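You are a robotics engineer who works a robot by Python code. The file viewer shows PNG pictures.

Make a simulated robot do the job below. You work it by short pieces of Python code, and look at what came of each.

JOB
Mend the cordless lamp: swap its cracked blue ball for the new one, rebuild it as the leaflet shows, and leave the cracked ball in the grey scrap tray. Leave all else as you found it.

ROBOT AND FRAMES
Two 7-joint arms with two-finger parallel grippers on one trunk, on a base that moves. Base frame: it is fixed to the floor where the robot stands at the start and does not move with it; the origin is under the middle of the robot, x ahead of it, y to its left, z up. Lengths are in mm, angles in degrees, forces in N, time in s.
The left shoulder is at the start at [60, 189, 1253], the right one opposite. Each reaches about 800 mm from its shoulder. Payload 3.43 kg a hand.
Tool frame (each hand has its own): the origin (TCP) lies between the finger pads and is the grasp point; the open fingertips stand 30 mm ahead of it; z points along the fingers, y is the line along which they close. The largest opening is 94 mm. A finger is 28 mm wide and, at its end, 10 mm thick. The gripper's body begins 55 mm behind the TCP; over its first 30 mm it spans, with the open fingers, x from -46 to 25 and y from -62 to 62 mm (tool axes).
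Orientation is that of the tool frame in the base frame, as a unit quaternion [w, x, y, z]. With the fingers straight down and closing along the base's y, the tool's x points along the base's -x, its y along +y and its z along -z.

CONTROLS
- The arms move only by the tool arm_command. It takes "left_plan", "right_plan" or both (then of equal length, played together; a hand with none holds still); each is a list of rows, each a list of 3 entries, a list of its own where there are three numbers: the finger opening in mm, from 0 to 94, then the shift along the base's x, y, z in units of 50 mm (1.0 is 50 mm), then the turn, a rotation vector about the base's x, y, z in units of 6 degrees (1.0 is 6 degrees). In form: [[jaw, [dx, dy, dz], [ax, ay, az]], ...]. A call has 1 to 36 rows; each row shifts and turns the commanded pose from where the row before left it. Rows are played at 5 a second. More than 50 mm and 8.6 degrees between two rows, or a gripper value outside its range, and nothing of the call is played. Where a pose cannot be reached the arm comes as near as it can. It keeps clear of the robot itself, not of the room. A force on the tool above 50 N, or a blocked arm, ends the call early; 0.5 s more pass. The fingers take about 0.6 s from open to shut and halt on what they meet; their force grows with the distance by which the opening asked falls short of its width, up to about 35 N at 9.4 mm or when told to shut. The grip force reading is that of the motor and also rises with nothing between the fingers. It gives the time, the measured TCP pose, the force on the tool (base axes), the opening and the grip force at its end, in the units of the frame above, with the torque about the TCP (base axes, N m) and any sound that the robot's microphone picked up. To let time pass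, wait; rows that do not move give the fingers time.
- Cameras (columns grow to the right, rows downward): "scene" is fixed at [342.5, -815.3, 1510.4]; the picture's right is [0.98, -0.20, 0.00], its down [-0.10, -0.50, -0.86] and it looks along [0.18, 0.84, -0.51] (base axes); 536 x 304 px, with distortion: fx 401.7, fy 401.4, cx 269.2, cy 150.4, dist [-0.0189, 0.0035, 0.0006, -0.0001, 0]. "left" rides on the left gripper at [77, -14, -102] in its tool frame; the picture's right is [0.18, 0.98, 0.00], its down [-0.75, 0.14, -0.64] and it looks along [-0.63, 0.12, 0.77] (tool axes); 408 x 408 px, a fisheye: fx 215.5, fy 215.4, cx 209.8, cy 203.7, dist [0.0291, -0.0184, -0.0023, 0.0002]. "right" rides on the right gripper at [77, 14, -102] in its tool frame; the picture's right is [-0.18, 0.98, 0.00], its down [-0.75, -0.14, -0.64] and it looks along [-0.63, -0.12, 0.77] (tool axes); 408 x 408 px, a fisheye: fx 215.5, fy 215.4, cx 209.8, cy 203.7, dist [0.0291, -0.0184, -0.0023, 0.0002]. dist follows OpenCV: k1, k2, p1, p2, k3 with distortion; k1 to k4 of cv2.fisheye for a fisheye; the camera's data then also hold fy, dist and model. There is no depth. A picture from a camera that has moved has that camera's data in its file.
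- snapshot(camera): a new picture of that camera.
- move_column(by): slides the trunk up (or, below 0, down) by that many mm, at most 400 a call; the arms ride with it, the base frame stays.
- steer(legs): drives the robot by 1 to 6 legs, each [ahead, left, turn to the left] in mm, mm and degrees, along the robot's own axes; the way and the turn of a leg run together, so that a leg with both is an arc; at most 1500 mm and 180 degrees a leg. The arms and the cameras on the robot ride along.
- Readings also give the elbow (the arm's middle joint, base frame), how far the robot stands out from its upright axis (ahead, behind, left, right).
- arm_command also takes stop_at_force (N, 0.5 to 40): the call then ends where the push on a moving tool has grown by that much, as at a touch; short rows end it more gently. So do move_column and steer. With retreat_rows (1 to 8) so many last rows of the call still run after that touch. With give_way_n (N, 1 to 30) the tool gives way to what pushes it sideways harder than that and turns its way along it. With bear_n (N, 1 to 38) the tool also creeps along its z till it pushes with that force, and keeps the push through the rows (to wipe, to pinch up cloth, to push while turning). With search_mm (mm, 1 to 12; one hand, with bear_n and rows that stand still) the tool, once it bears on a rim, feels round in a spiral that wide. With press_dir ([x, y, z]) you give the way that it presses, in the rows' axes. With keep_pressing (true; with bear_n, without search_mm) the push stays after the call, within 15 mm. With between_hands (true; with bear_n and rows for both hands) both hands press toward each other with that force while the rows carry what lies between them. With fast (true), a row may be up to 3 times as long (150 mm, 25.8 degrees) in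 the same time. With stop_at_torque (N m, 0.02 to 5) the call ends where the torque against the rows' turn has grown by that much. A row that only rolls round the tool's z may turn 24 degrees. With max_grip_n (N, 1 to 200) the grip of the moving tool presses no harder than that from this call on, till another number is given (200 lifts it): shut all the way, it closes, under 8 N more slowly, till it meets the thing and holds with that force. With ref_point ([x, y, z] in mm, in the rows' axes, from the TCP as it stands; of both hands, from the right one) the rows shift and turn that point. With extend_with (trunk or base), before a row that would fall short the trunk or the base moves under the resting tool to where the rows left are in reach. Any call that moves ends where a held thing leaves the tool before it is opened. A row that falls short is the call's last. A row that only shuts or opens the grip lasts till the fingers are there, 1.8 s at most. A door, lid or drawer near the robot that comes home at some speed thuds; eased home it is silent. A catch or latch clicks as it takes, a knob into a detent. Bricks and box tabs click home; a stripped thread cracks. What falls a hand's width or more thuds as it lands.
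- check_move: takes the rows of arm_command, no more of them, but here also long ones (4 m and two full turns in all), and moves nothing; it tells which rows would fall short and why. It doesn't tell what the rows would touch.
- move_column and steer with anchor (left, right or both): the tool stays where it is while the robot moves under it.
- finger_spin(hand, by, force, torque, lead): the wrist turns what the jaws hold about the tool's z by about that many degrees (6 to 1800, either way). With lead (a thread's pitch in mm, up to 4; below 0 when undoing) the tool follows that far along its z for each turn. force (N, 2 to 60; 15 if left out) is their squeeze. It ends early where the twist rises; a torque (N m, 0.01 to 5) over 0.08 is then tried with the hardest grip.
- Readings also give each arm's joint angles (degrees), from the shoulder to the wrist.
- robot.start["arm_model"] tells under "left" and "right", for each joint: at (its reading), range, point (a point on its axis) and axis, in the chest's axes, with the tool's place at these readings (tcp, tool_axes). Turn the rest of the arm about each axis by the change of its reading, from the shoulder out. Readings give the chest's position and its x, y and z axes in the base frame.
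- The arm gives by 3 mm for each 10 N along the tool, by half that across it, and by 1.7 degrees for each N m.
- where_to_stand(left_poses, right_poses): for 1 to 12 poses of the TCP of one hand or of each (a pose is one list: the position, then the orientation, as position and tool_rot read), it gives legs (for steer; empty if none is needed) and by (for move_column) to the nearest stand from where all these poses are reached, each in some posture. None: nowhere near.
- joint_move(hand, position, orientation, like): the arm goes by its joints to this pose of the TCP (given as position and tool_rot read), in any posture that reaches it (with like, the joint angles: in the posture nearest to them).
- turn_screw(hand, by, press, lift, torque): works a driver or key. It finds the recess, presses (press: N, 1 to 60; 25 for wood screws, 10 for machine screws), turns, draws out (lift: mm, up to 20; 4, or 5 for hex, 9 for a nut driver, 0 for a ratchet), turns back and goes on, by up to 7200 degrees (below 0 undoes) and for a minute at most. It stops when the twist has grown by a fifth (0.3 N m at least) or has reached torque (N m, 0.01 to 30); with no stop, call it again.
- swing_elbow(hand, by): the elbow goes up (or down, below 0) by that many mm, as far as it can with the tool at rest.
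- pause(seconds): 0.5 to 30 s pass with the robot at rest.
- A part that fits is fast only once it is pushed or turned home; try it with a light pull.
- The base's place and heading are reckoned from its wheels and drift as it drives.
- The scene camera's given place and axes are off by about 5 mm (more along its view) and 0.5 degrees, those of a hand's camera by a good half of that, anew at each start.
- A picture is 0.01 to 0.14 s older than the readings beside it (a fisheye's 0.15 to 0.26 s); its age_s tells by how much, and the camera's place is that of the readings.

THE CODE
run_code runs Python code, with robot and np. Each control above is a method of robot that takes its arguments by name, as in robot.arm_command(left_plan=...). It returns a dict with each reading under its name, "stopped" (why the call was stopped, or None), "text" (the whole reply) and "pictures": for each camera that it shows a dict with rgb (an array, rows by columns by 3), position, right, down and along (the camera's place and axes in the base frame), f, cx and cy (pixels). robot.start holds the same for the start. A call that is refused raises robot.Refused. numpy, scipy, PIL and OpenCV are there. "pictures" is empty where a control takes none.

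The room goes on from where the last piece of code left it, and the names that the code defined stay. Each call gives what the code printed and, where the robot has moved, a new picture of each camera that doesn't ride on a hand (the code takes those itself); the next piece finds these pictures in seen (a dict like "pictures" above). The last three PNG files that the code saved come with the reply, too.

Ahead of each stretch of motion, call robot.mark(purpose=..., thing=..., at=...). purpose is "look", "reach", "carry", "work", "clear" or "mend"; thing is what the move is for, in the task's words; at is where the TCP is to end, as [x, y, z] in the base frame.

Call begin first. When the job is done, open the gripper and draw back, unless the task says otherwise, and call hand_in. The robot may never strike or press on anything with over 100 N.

Request:
begin()

```text
The code runs in /workdir/runs/start0.
time_s: 0.0
left_position: [427.2, 302.8, 983.1]
left_tool_rot: [-0.002, 0.0, 1.0, 0.0]
left_wrist_force: [0.1, 1.0, 0.7]
left_wrist_torque: [0.0, 0.02, -0.03]
left_grip_width: 94.0
left_finger_force: 0.2
left_joint angles: [17.3, 37.9, 21.4, 99.6, 0.0, 21.1, -17.3]
left_elbow: [300.7, 263.9, 1430.8]
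right_position: [344.9, -60.0, 1063.3]
right_tool_rot: [-0.001, 0.0, 1.0, -0.001]
right_wrist_force: [0.1, -0.1, 1.1]
right_wrist_torque: [-0.02, -0.02, 0.02]
right_grip_width: 93.9
right_finger_force: 0.1
right_joint angles: [-24.3, 16.1, 24.0, 116.9, 0.0, 22.9, 24.3]
right_elbow: [218.4, -119.1, 1504.0]
trunk travel left (down, up): [-825.0, 165.0]
robot x, y, heading: [-2.3, -1.1, -0.1]
stands out: [476.0, 230.0, 365.0, 275.0]
chest position: [1.5, 1.9, 1251.3]
chest axes: [[1.0, 0.0, -0.0016], [0.0, 1.0, -0.0008], [0.0016, 0.0008, 1.0]]
at 0 s; pictures: scene
```

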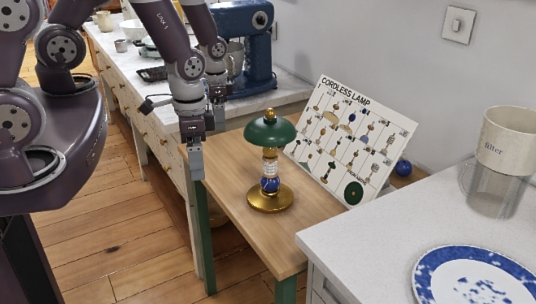

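```python
import numpy as np, cv2
from PIL import Image
print(robot.start.keys())
print(robot.start['text'])
print(robot.start['arm_model'])
def save(img,name,s=1):
    im=Image.fromarray(np.asarray(img).astype(np.uint8))
    if s!=1: im=im.resize((int(im.width*s),int(im.height*s)),Image.LANCZOS)
    im.save(name)
p=robot.start['pictures']['scene']
print({k:v for k,v in p.items() if k!='rgb'})
save(p['rgb'],'scene.png',3)
L=robot.snapshot(camera='left'); R=robot.snapshot(camera='right')
print(L['text'])
for n,r in (('left',L),('right',R)):
    q=r['pictures'][n]; print({k:v for k,v in q.items() if k!='rgb'}); save(q['rgb'],n+'.png',2.5)
```

```text
dict_keys(['stopped', 'text', 'time_s', 'left_position', 'left_tool_rot', 'left_wrist_force', 'left_wrist_torque', 'left_grip_width', 'left_finger_force', 'left_joint angles', 'left_elbow', 'right_position', 'right_tool_rot', 'right_wrist_force', 'right_wrist_torque', 'right_grip_width', 'right_finger_force', 'right_joint angles', 'right_elbow', 'trunk travel left (down, up)', 'robot x, y, heading', 'stands out', 'chest position', 'chest axes', 'pictures', 'arm_model'])
time_s: 0.0
left_position: [427.2, 302.8, 983.1]
left_tool_rot: [-0.002, 0.0, 1.0, 0.0]
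left_wrist_force: [0.1, 1.0, 0.7]
left_wrist_torque: [0.0, 0.02, -0.03]
left_grip_width: 94.0
left_finger_force: 0.2
left_joint angles: [17.3, 37.9, 21.4, 99.6, 0.0, 21.1, -17.3]
left_elbow: [300.7, 263.9, 1430.8]
right_position: [344.9, -60.0, 1063.3]
right_tool_rot: [-0.001, 0.0, 1.0, -0.001]
right_wrist_force: [0.1, -0.1, 1.1]
right_wrist_torque: [-0.02, -0.02, 0.02]
right_grip_width: 93.9
right_finger_force: 0.1
right_joint angles: [-24.3, 16.1, 24.0, 116.9, 0.0, 22.9, 24.3]
right_elbow: [218.4, -119.1, 1504.0]
trunk travel left (down, up): [-825.0, 165.0]
robot x, y, heading: [-2.3, -1.1, -0.1]
stands out: [476.0, 230.0, 365.0, 275.0]
chest position: [1.5, 1.9, 1251.3]
chest axes: [[1.0, 0.0, -0.0016], [0.0, 1.0, -0.0008], [0.0016, 0.0008, 1.0]]
{'left': {'at': [17.26, 37.86, 21.4, 99.63, 0.01, 21.08, -17.27], 'range': [[-129.0, 129.0], [-18.0, 155.0], [-26.0, 95.0], [2.0, 147.0], [-164.0, 164.0], [-115.0, 55.0], [-172.0, 172.0]], 'point': [[58.2, 188.0, -99.4], [58.0, 187.9, 0.6], [150.9, 216.7, 126.2], [298.0, 262.4, 177.8], [358.8, 281.3, 109.6], [422.3, 301.1, -61.9], [422.5, 301.1, -131.9]], 'axis': [[-0.0016, -0.0008, 1.0], [-0.2967, 0.955, 0.0003], [-0.2967, 0.955, 0.0003], [-0.2967, 0.955, 0.0003], [-0.3454, -0.1076, 0.9323], [-0.2969, 0.9549, 0.0002], [-0.0021, -0.0008, 1.0]], 'slides': [False, False, False, False, False, False, False], 'tcp': [422.7, 301.3, -266.9], 'tool_axes': [[-1.0, 0.0, -0.0021], [0.0, 1.0, 0.0008], [0.0021, 0.0008, -1.0]]}, 'right': {'at': [-24.25, 16.15, 24.04, 116.87, -0.04, 22.91, 24.28], 'range': [[-129.0, 129.0], [-18.0, 155.0], [-26.0, 95.0], [2.0, 147.0], [-164.0, 164.0], [-115.0, 55.0], [-172.0, 172.0]], 'point': [[58.2, -189.7, -99.6], [58.0, -189.8, 0.4], [98.0, -171.8, 152.9], [215.4, -118.9, 252.1], [275.4, -91.9, 186.0],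 [341.0, -62.3, 16.7], [341.2, -62.2, -53.3]], 'axis': [[0.0016, 0.0008, -1.0], [-0.4108, 0.9117, 0.0], [-0.4108, 0.9117, 0.0], [-0.4108, 0.9117, 0.0], [0.3569, 0.1608, -0.9202], [-0.4113, 0.9115, -0.0002], [0.0022, 0.0008, -1.0]], 'slides': [False, False, False, False, False, False, False], 'tcp': [341.5, -62.1, -188.3], 'tool_axes': [[-1.0, -0.0001, -0.0022], [-0.0001, 1.0, 0.0008], [0.0022, 0.0008, -1.0]]}}
{'position': array([ 342.5, -815.3, 1510.4]), 'right': array([ 0.9788, -0.2049,  0.    ]), 'down': array([-0.1045, -0.4993, -0.8601]), 'along': array([ 0.1762,  0.8418, -0.5102]), 'f': 401.7, 'cx': 269.2, 'cy': 150.4, 'fy': 401.4, 'dist': array([-0.0189,  0.0035,  0.0006, -0.0001,  0.    ]), 'model': 'radial', 'age_s': 0.128}
taken
{'position': array([ 348.6,  288.5, 1085.3]), 'right': array([-1.833e-01,  9.831e-01,  3.000e-04]), 'down': array([0.7542, 0.1404, 0.6414]), 'along': array([ 0.6305,  0.1178, -0.7672]), 'f': 215.5, 'cx': 209.8, 'cy': 203.7, 'fy': 215.4, 'dist': array([ 0.0291, -0.0184, -0.0023,  0.0002]), 'model': 'fisheye', 'age_s': 0.189}
{'position': array([ 268.7,  -46.1, 1163.6]), 'right': array([ 0.1844,  0.9828, -0.0011]), 'down': array([ 0.7552, -0.141 ,  0.6402]), 'along': array([ 0.629 , -0.1189, -0.7682]), 'f': 215.5, 'cx': 209.8, 'cy': 203.7, 'fy': 215.4, 'dist': array([ 0.0291, -0.0184, -0.0023,  0.0002]), 'model': 'fisheye', 'age_s': 0.227}
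at 0 s; pictures: scene.png, left.png, right.png
```

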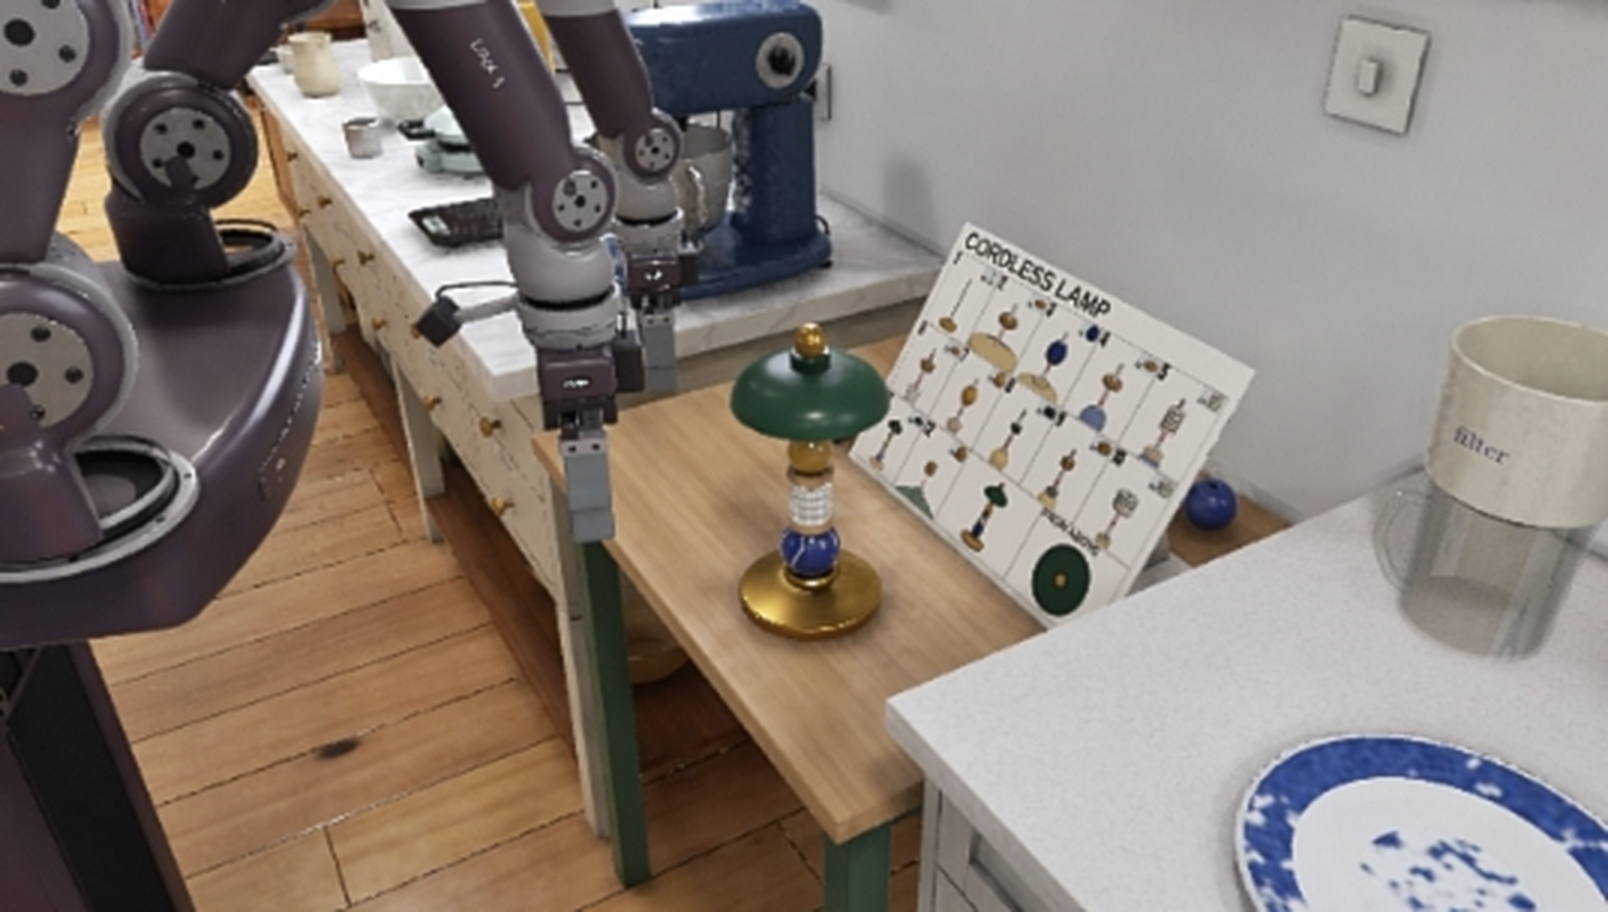

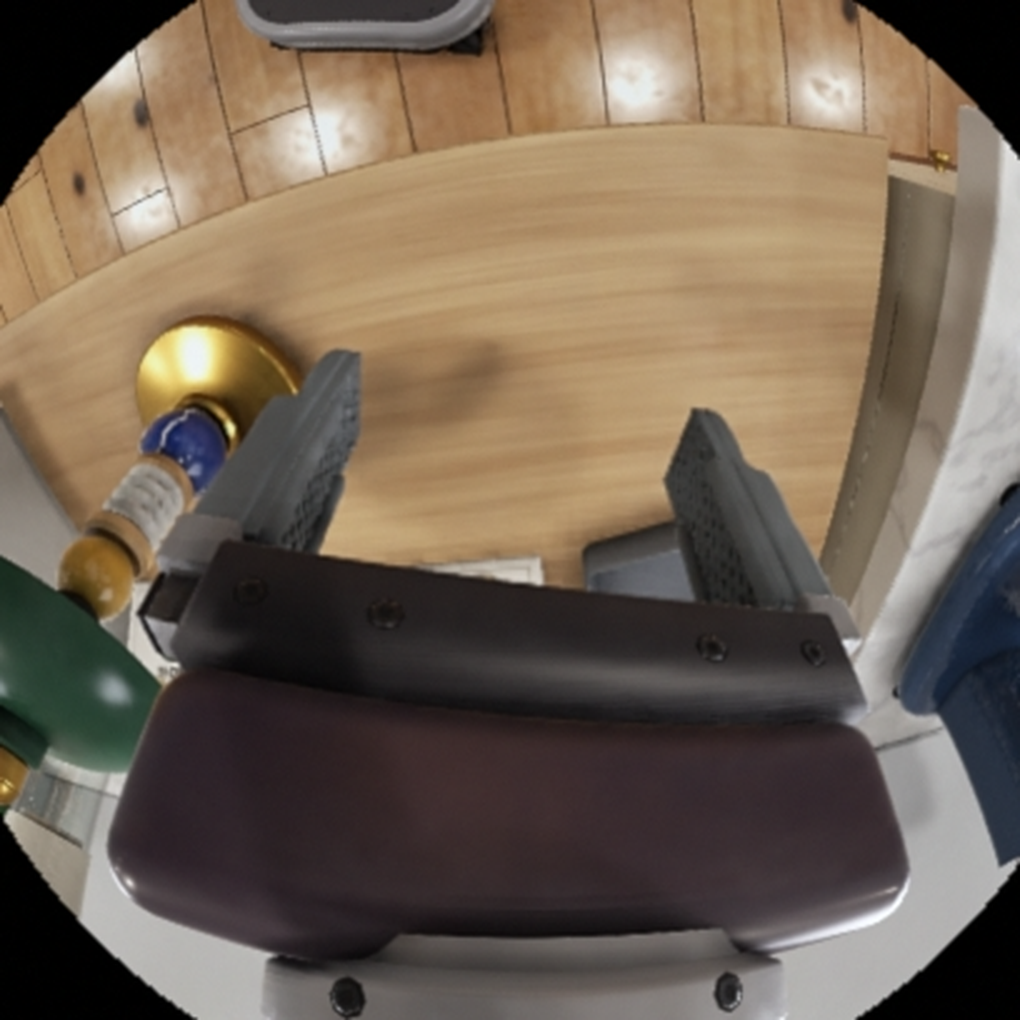

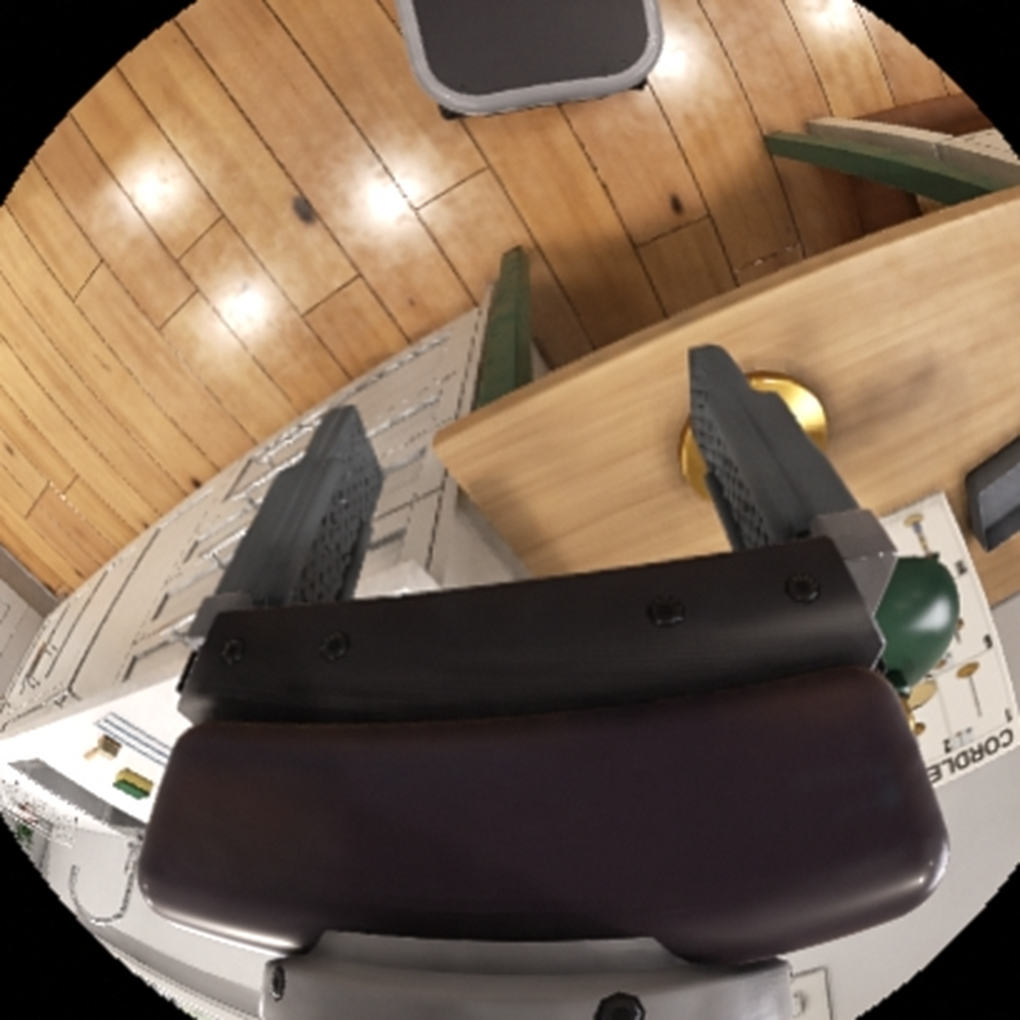

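```python
from scipy.spatial.transform import Rotation as Rot
def snap(cam,n=1):
    ps=[robot.snapshot(camera=cam)['pictures'][cam] for _ in range(n)]
    q=dict(ps[-1]); q['rgb']=np.mean([a['rgb'].astype(float) for a in ps],0); return q
def K(c): return np.array([[c['f'],0,c['cx']],[0,c.get('fy',c['f']),c['cy']],[0,0,1.]])
def RC(c): return np.array([c['right'],c['down'],c['along']])
def ray(c,u,v):
    pt=np.array([[[u,v]]],float)
    if c['model']=='fisheye':
        x=(u-c['cx'])/c['f']; y=(v-c['cy'])/c['fy']; td=np.hypot(x,y); t=td; k=c['dist']
        for _ in range(30): t=td/(1+k[0]*t**2+k[1]*t**4+k[2]*t**6+k[3]*t**8)
        d=np.array([x/td*np.sin(t),y/td*np.sin(t),np.cos(t)])
    else:
        x,y=cv2.undistortPoints(pt,K(c),np.array(c['dist']))[0,0]; d=np.array([x,y,1.])
    d=RC(c).T@d; return np.array(c['position'],float),d/np.linalg.norm(d)
def proj(c,P):
    P=np.atleast_2d(np.array(P,float)); X=(P-c['position'])@RC(c).T
    if c['model']=='fisheye':
        r=np.hypot(X[:,0],X[:,1])+1e-12; t=np.arctan2(r,X[:,2]); k=c['dist']
        td=t*(1+k[0]*t**2+k[1]*t**4+k[2]*t**6+k[3]*t**8)
        return np.stack([c['cx']+c['f']*td*X[:,0]/r,c['cy']+c['fy']*td*X[:,1]/r],1)
    return cv2.projectPoints(X,np.zeros(3),np.zeros(3),K(c),np.array(c['dist']))[0][:,0]
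def onz(c,u,v,z):
    o,d=ray(c,u,v); return o+d*(z-o[2])/d[2]
def tri(*rs):
    A=np.zeros((3,3));b=np.zeros(3)
    for o,d in rs:
        M=np.eye(3)-np.outer(d,d);A+=M;b+=M@o
    P=np.linalg.solve(A,b)
    return P,[round(float(np.linalg.norm(np.cross(P-o,d))),1) for o,d in rs]
def crop(c,x0,y0,x1,y1,s,name,grid=10,rot=False):
    img=np.clip(c['rgb'],0,255).astype(np.uint8)[y0:y1,x0:x1]
    im=cv2.resize(img,None,fx=s,fy=s,interpolation=cv2.INTER_CUBIC)
    if grid:
        for x in range((x0+grid-1)//grid*grid,x1,grid):
            X=int((x-x0+.5)*s); cv2.line(im,(X,0),(X,8),(255,0,0),1); cv2.putText(im,str(x),(X-12,20),0,0.4,(255,0,0),1)
        for y in range((y0+grid-1)//grid*grid,y1,grid):
            Y=int((y-y0+.5)*s); cv2.line(im,(0,Y),(8,Y),(255,0,0),1); cv2.putText(im,str(y),(10,Y+4),0,0.4,(255,0,0),1)
    if rot: im=im[::-1,::-1]
    Image.fromarray(im).save(name)
S0=snap('scene',8); L0=snap('left',4); R0=snap('right',4)
crop(S0,275,65,425,220,8,'a.png')
crop(S0,235,100,305,220,10,'b.png')
crop(L0,0,110,150,340,5,'c.png')
```

```text
at 0 s; pictures: a.png, b.png, c.png
```

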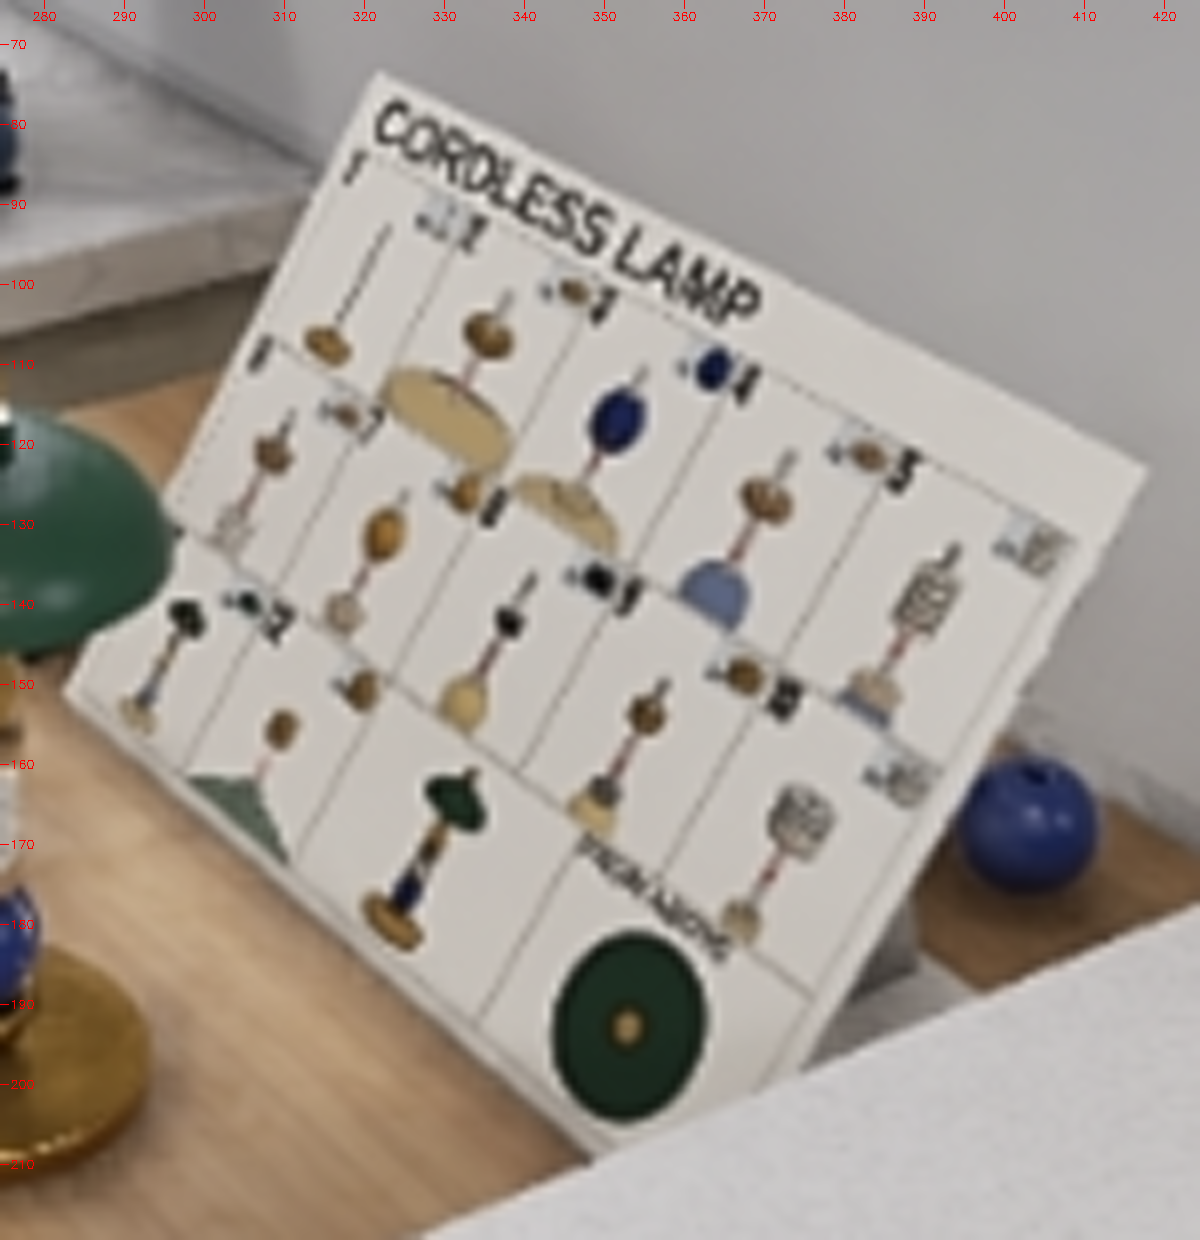

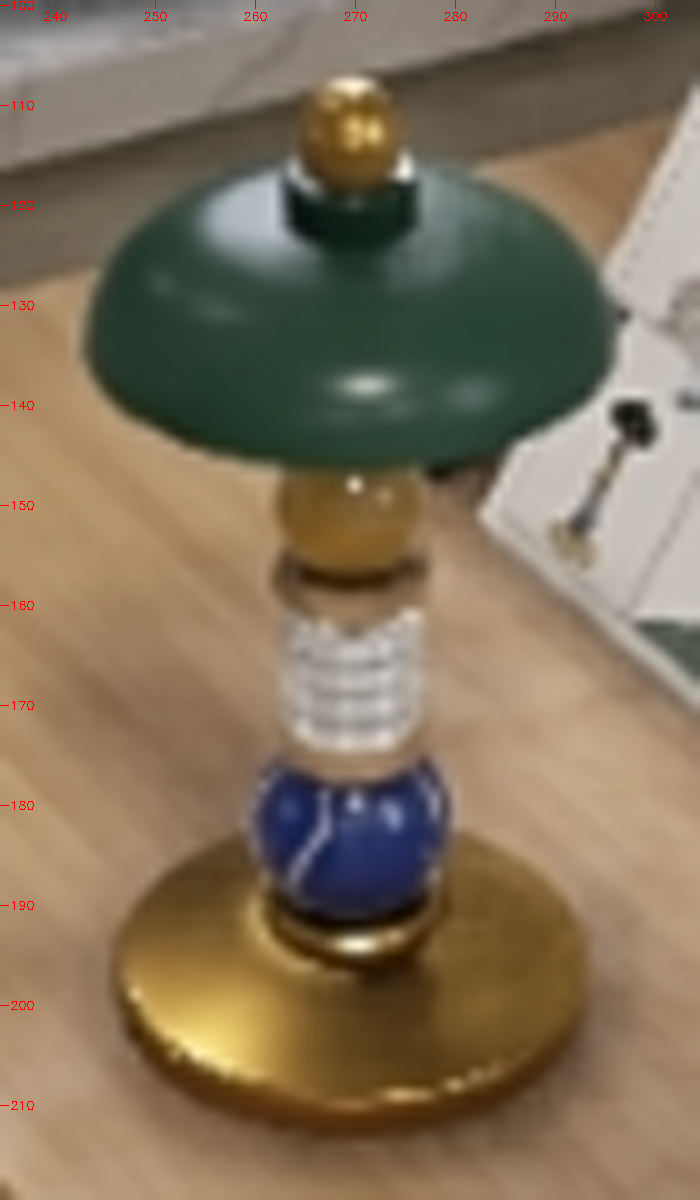

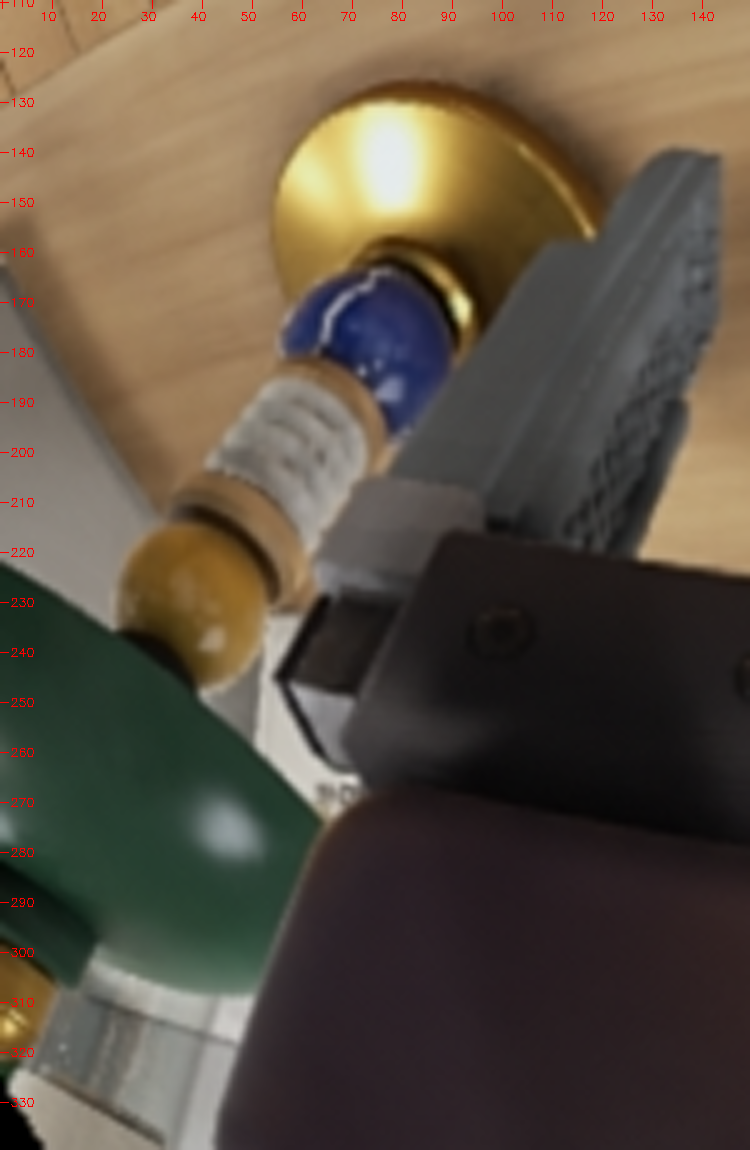

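```python
print('blue',tri(ray(S0,269.7,182),ray(L0,73,180)))
print('amber',tri(ray(S0,269.6,150.5),ray(L0,38,230)))
print('base',tri(ray(S0,269.7,196.5),ray(L0,88,161),ray(R0,302,177)))
# table near right corner
print('corner',tri(ray(S0,838/3,838/3),ray(R0,435/2.5,437/2.5)))
print('corner left',tri(ray(S0,532/3,440/3),ray(L0,886/2.5,140/2.5)))
print('leaf bl',tri(ray(S0,282.3,151),ray(R0,943/2.5,492/2.5),ray(L0,541/2.5,558/2.5)))
crop(R0,250,130,408,330,5,'a.png')
crop(L0,150,190,350,260,5,'b.png')
```

```text
blue (array([538.63294982, 111.84334053, 843.00752879]), [0.8, 0.8])
amber (array([538.62091599, 113.06525648, 948.12692077]), [1.0, 1.0])
base (array([538.27527647, 110.20812945, 788.5153771 ]), [2.5, 1.9, 3.2])
corner (array([ 501.98454195, -171.1170459 ,  760.64865906]), [0.0, 0.0])
corner left (array([276.99712801, 499.97602825, 769.84177571]), [3.7, 3.7])
leaf bl (array([635.22634655, 353.19274821, 791.02028648]), [2.8, 4.5, 2.0])
at 0 s; pictures: a.png, b.png
```

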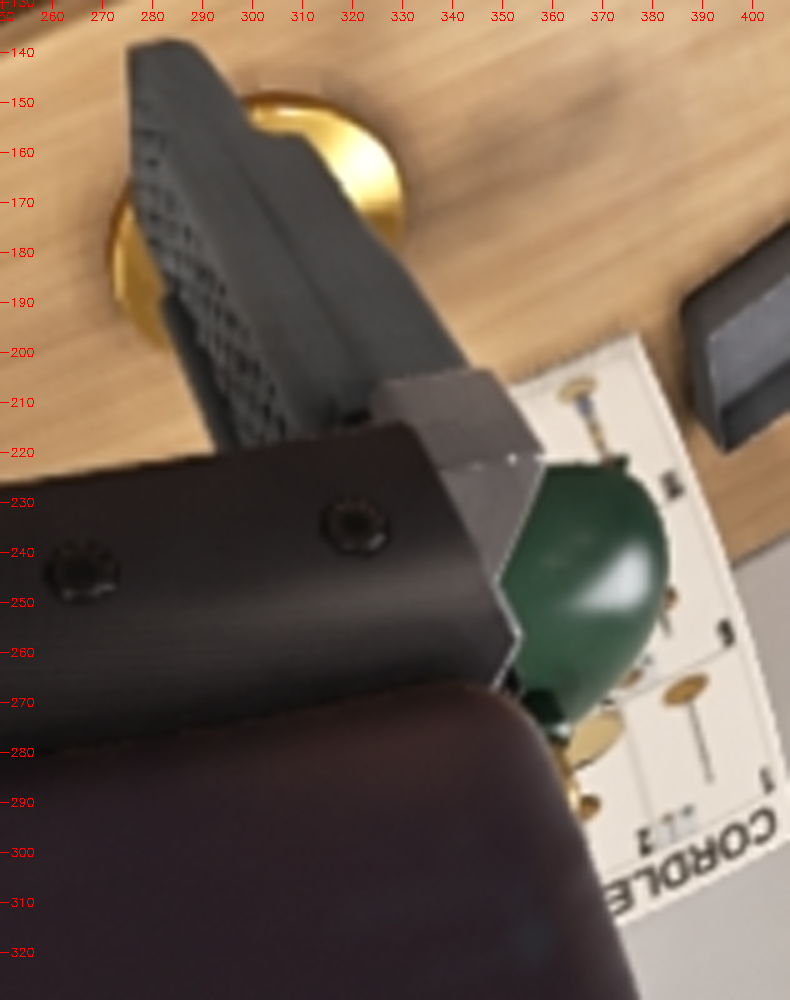

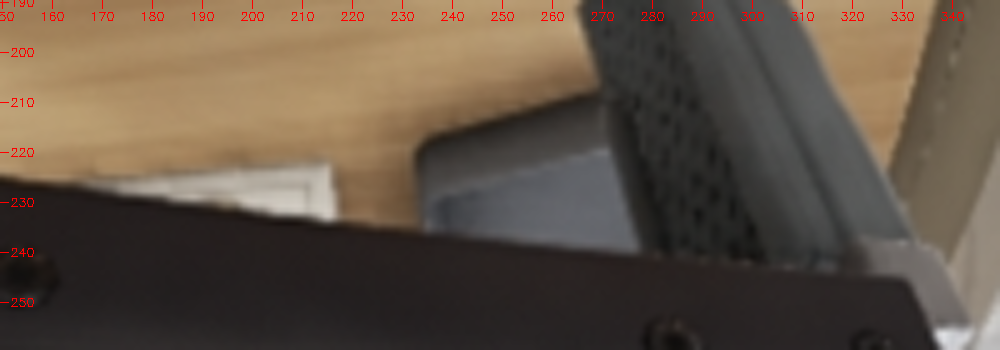

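```python
def ortho(c,z,x0=200,x1=1000,y0=-300,y1=750,res=1.25):
    xs=np.arange(x1,x0,-res); ys=np.arange(y1,y0,-res)
    X,Y=np.meshgrid(xs,ys,indexing='ij'); P=np.stack([X.ravel(),Y.ravel(),np.full(X.size,z)],1)
    uv=proj(c,P).astype(np.float32); front=((P-c['position'])@c['along'])>0; uv[~front]=-10
    im=cv2.remap(np.clip(c['rgb'],0,255).astype(np.uint8),uv[:,0].reshape(X.shape),uv[:,1].reshape(X.shape),cv2.INTER_CUBIC)
    step=100 if x1-x0>300 else 20
    for x in range(int(np.ceil(x0/step)*step),int(x1),step):
        r=int((x1-x)/res); cv2.line(im,(0,r),(im.shape[1],r),(0,255,255),1); cv2.putText(im,str(x),(2,r-2),0,0.45,(255,0,0),1)
    for y in range(int(np.ceil(y0/step)*step),int(y1),step):
        r=int((y1-y)/res); cv2.line(im,(r,0),(r,im.shape[0]),(0,255,255),1); cv2.putText(im,str(y),(r+2,12),0,0.45,(255,0,0),1)
    return im
for c,n in ((S0,'a'),(L0,'b'),(R0,'c')): Image.fromarray(ortho(c,778)).save(n+'.png')
def height_on_axis(c,u,v,xy):
    o,d=ray(c,u,v); t=(np.array(xy)-o[:2])@d[:2]/(d[:2]@d[:2]); return o+t*d
for v in (107,112.5,119,123,134,150.5,157,182,196.5): print(v,height_on_axis(S0,269.7,v,(538.6,112)).round(1))
print(onz(S0,403,167.7,778+27))
```

```text
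107 [ 537.9  112.1 1078.4]
112.5 [ 538.   112.1 1062.7]
119 [ 538.   112.1 1044. ]
123 [ 538.   112.1 1032.2]
134 [538.  112.1 999.3]
150.5 [538.  112.1 947.8]
157 [538.  112.1 926.9]
182 [538.1 112.1 842.3]
196.5 [538.1 112.1 790.2]
[984.90919694 153.78775167 805.        ]
at 0 s; pictures: a.png, b.png, c.png
```

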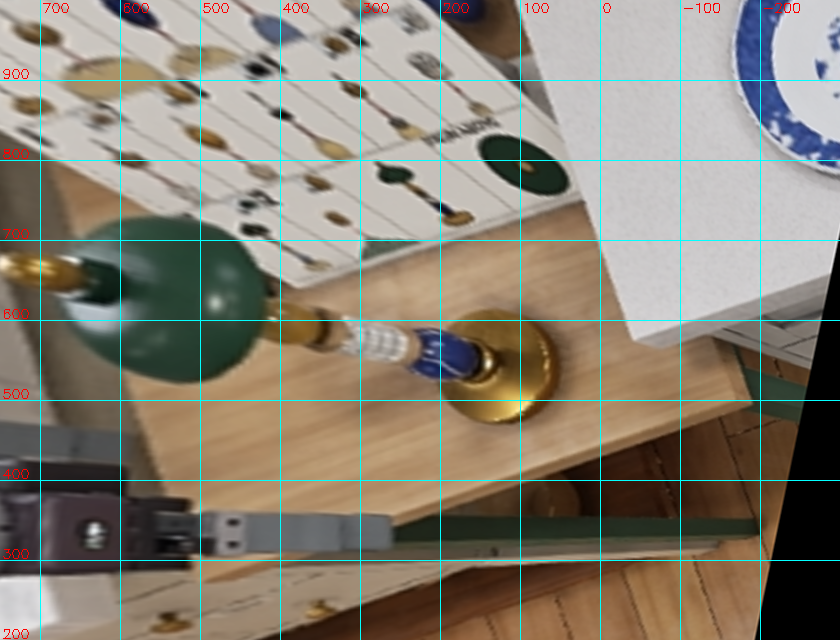

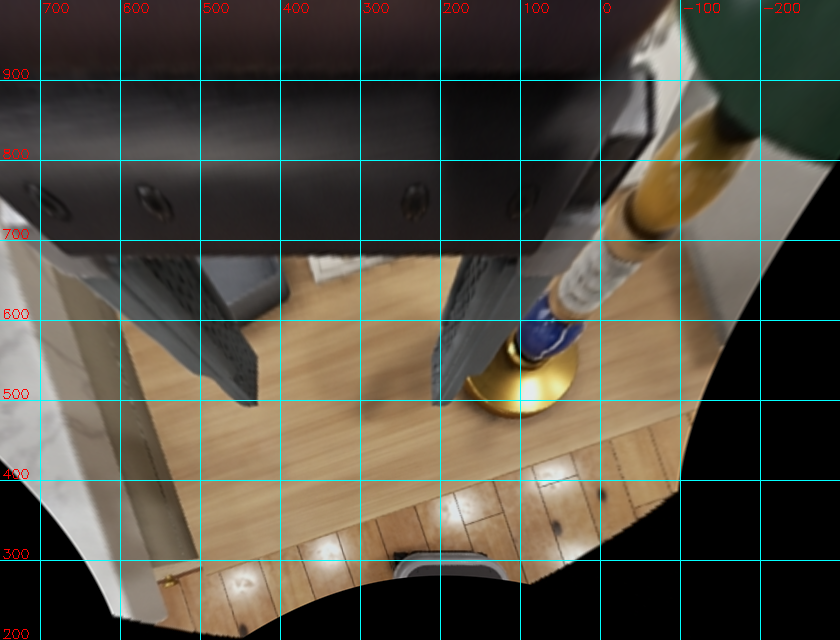

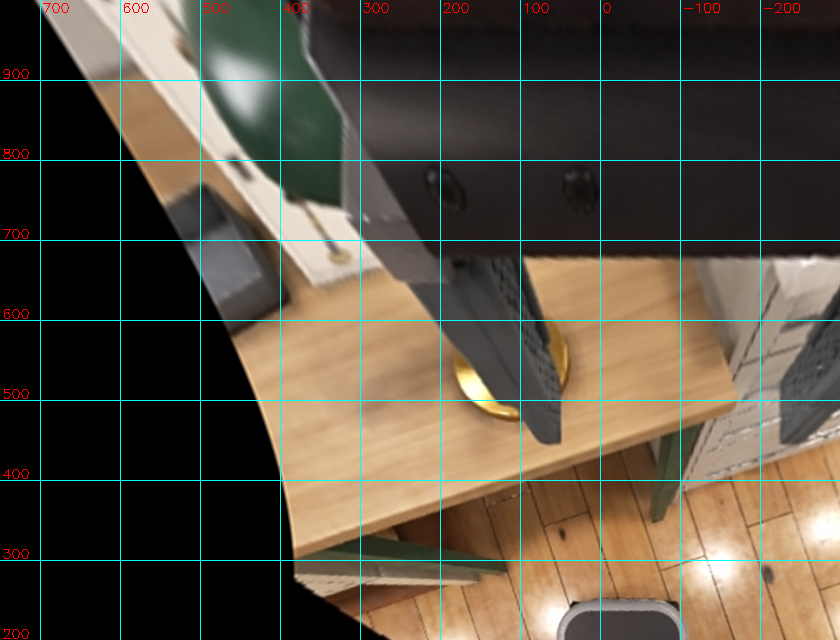

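```python
from scipy.optimize import least_squares
TH=np.radians(17.3); U=np.array([np.cos(TH),np.sin(TH),0]); V=np.array([-np.sin(TH),np.cos(TH),0]); Z=np.array([0,0,1.])
def uvz(P): P=np.array(P); return np.array([P@U,P@V,P[2]]).round(1)
def W(u,v,z): return u*U+v*V+z*Z
def leaf(p):
    x,y,z,a,t,w,h=p
    r=np.array([np.sin(a),-np.cos(a),0]); up=np.array([np.cos(a)*np.cos(t),np.sin(a)*np.cos(t),np.sin(t)])
    BL=np.array([x,y,z]); return BL,r,up,w,h
def res(p):
    BL,r,up,w,h=leaf(p)
    e=[proj(S0,BL)[0]-(282.3,151),proj(S0,BL+up*h)[0]-(321.7,73.2),proj(S0,BL+up*h+r*w)[0]-(418,123),
       proj(R0,BL)[0]-(377,196),proj(L0,BL)[0]-(215.5,222.5)]
    # bottom edge point, right edge point
    def dl(A,B,q):
        a,b=proj(S0,A)[0],proj(S0,B)[0]; n=np.array([b[1]-a[1],a[0]-b[0]]); return np.array([(np.array(q)-a)@n/np.linalg.norm(n)])
    e+= [dl(BL,BL+r*w,(348.5,208.5)),dl(BL+r*w,BL+r*w+up*h,(375,198))]
    return np.concatenate(e)
s=least_squares(res,[635,353,780,0.3,0.9,350,270]); print(s.x,np.degrees(s.x[3:5]),s.fun.round(1))
BL,r,up,w,h=leaf(s.x)
for n,P in (('BL',BL),('BR',BL+r*w),('TL',BL+up*h),('TR',BL+up*h+r*w)): print(n,P.round(),uvz(P))
def rect(c,BL,r,up,w,h,res=0.3):
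    A,B=np.meshgrid(np.arange(0,w,res),np.arange(h,0,-res)); P=BL+A.ravel()[:,None]*r+B.ravel()[:,None]*up
    uv=proj(c,P).astype(np.float32)
    return cv2.remap(np.clip(c['rgb'],0,255).astype(np.uint8),uv[:,0].reshape(A.shape),uv[:,1].reshape(A.shape),cv2.INTER_LANCZOS4)
Image.fromarray(rect(S0,BL,r,up,w,h)).save('a.png')
for z in (765,775):
    print(z,'ball',uvz(onz(S0,403,167.5,z+27)),'wall foot',uvz(onz(S0,414,163.5,z)),uvz(onz(S0,430,174,z)),'corner',uvz(onz(S0,279,279,z)),uvz(onz(R0,174,174.8,z)),uvz(onz(L0,354.4,56,z)),uvz(onz(S0,177.3,146.7,z)))
print('counter',tri(ray(S0,296,233),ray(R0,164,225)))
crop(S0,370,130,460,210,10,'b.png')
```

```text
[6.35067993e+02 3.52775197e+02 7.89953834e+02 3.09454789e-01
 1.06250794e+00 4.16539154e+02 2.98871827e+02] [17.73045336 60.87722072] [ 0.4  1.1 -0.2  0.3  0.2 -0.2  1.4  0.8 -0.2 -0.3  0.2 -0. ]
BL [635. 353. 790.] [711.2 148.  790. ]
BR [762. -44. 790.] [ 714.4 -268.6  790. ]
TL [ 774.  397. 1051.] [ 856.7  149.1 1051. ]
TR [ 900.    0. 1051.] [ 859.8 -267.5 1051. ]
765 ball [1003.6 -131.6  792. ] wall foot [1090.1 -103.5  765. ] [1087.6 -176.3  765. ] corner [ 426.2 -314.7  765. ] [ 426.4 -310.6  765. ] [416.4 396.2 765. ] [412.3 406.3 765. ]
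775 ball [ 990.8 -142.1  802. ] wall foot [1076.6 -114.   775. ] [1074.2 -185.8  775. ] corner [ 421.6 -322.3  775. ] [ 421.8 -305.9  775. ] [416.4 389.2 775. ] [407.9 389.1 775. ]
counter (array([ 530.75718479, -176.38403335,  897.82756743]), [8.3, 8.3])
at 0 s; pictures: a.png, b.png
```

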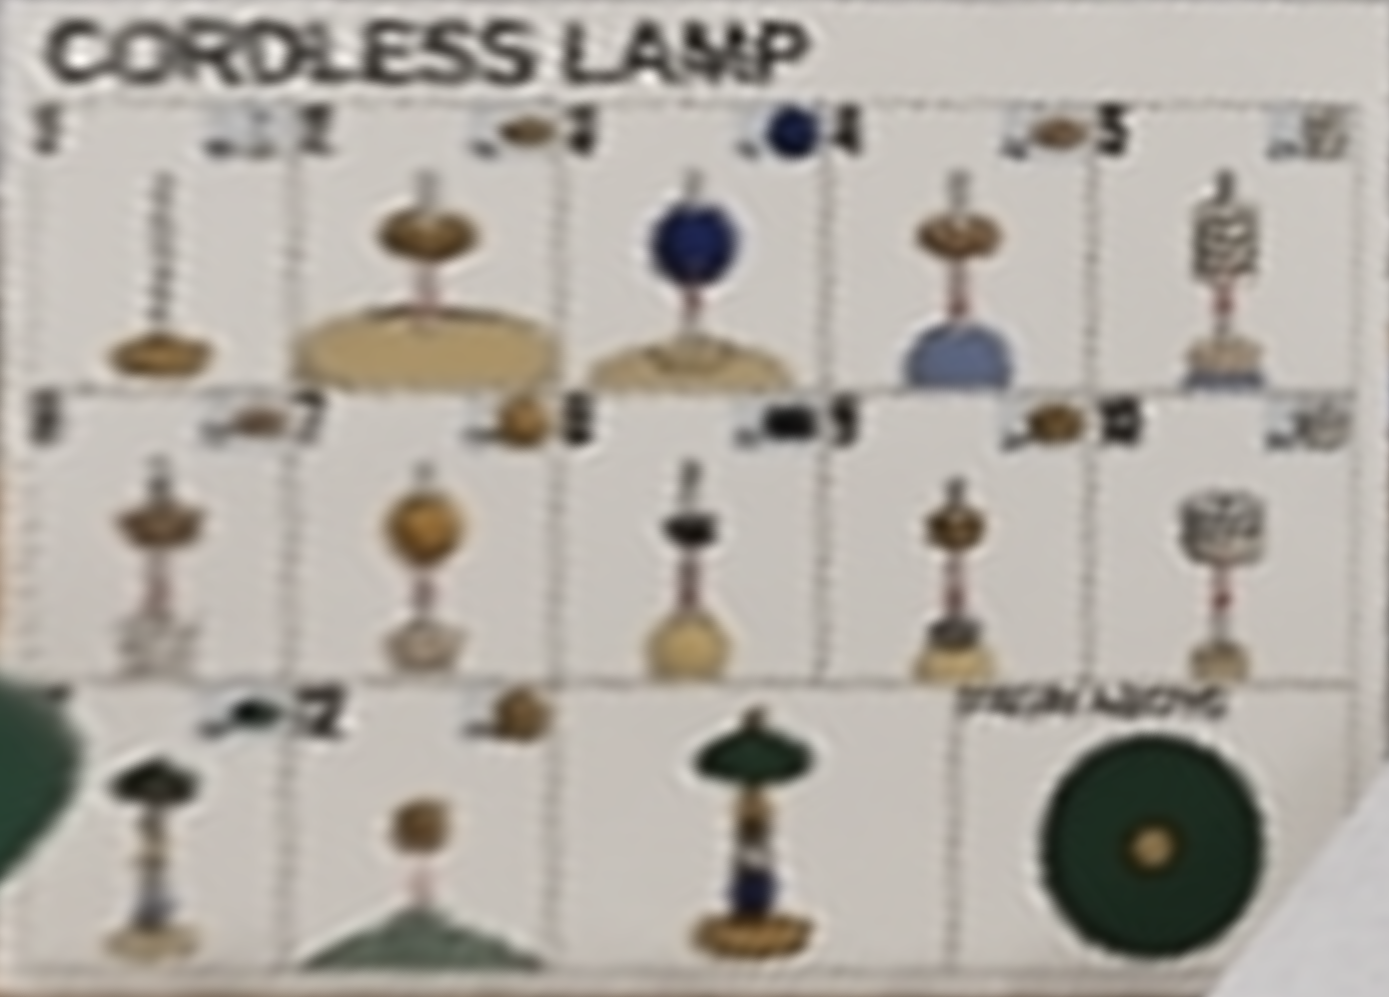

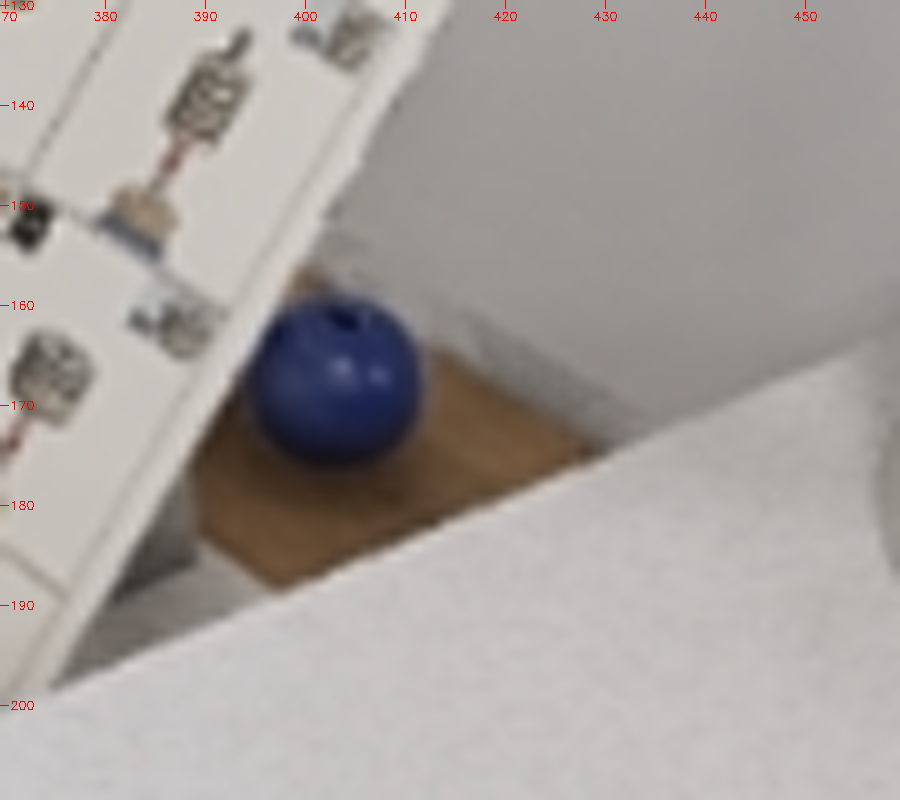

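```python
def Rq(q): return Rot.from_quat([q[1],q[2],q[3],q[0]]).as_matrix()
def qR(R):
    q=Rot.from_matrix(R).as_quat(); return [float(q[3]),float(q[0]),float(q[1]),float(q[2])]
def tool(az,pitch,roll=0):
    # az: heading of the fingers (deg, base), pitch: below level, roll 0 = camera under/behind
    R0=np.array([[-1,0,0],[0,1,0],[0,0,-1.]])
    return Rot.from_euler('z',az,degrees=True).as_matrix()@Rot.from_euler('y',-(90-pitch),degrees=True).as_matrix()@R0@Rot.from_euler('z',roll,degrees=True).as_matrix()
B=W(995,-138,812)
for az,pit in ((17,90),(17,75),(60,60),(80,55)):
    pose=[list(map(float,B))+qR(tool(az,pit))]
    for h in ('left','right'):
        try:
            r=robot.where_to_stand(**{h+'_poses':pose}); print(az,pit,h,r['text'])
        except Exception as e: print('ERR',e)
def ony(c,u,v,y):
    o,d=ray(c,u,v); return o+d*(y-o[1])/d[1]
for y in (-150,-75,0):
    print(y,[ony(S0,*q,y).round() for q in ((30,217),(62,303),(107,120),(70,208),(0,218),(0,260))])
for z in (200,300):
    print(z,[onz(R0,*(np.array(q)/2.5),z).round() for q in ((398,0),(662,30),(540,108),(440,108),(640,85))])
print('legs',[uvz(onz(R0,*(np.array(q)/2.5),0)) for q in ((515,250),(770,140))],uvz(onz(S0,211,295,0)))
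crop(S0,0,0,200,304,4,'a.png',20)
crop(R0,100,0,408,200,4,'b.png',20)
```

```text
17 90 left legs: None
by: None
17 90 right legs: [[450.0, 150.0, 0.0], [0.0, 0.0, 30.0]]
by: 100.0
17 75 left legs: [[300.0, 150.0, 0.0], [0.0, 0.0, -30.0]]
by: -200.0
17 75 right legs: [[300.0, 0.0, 0.0], [0.0, 0.0, 60.0]]
by: -200.0
60 60 left legs: [[225.0, 75.0, 0.0], [0.0, 0.0, -60.0]]
by: -200.0
60 60 right legs: [[300.0, 0.0, 0.0], [0.0, 0.0, 60.0]]
by: -200.0
80 55 left legs: [[225.0, 75.0, 0.0], [0.0, 0.0, -60.0]]
by: -200.0
80 55 right legs: [[300.0, 0.0, 0.0], [0.0, 0.0, 60.0]]
by: -200.0
-150 [array([  20., -150., 1017.]), array([  16., -150.,  773.]), array([ 196., -150., 1203.]), array([  93., -150., 1027.]), array([ -31., -150., 1023.]), array([ -63., -150.,  921.])]
-75 [array([-17., -75., 961.]), array([-21., -75., 690.]), array([ 179.,  -75., 1168.]), array([ 65., -75., 972.]), array([-73., -75., 968.]), array([-109.,  -75.,  855.])]
0 [array([-53.,   0., 906.]), array([-58.,   0., 607.]), array([ 163.,    0., 1134.]), array([ 37.,   0., 918.]), array([-115.,    0.,  913.]), array([-155.,    0.,  788.])]
200 [array([ -17., -198.,  200.]), array([115., 206., 200.]), array([232., -15., 200.]), array([ 197., -174.,  200.]), array([212., 154., 200.])]
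300 [array([  13., -183.,  300.]), array([131., 180., 300.]), array([236., -18., 300.]), array([ 205., -160.,  300.]), array([218., 133., 300.])]
legs [array([ 458.3, -262.4,    0. ]), array([452.4, 342.8,   0. ])] [456.5 336.5   0. ]
at 0 s; pictures: scene, a.png, b.png
```

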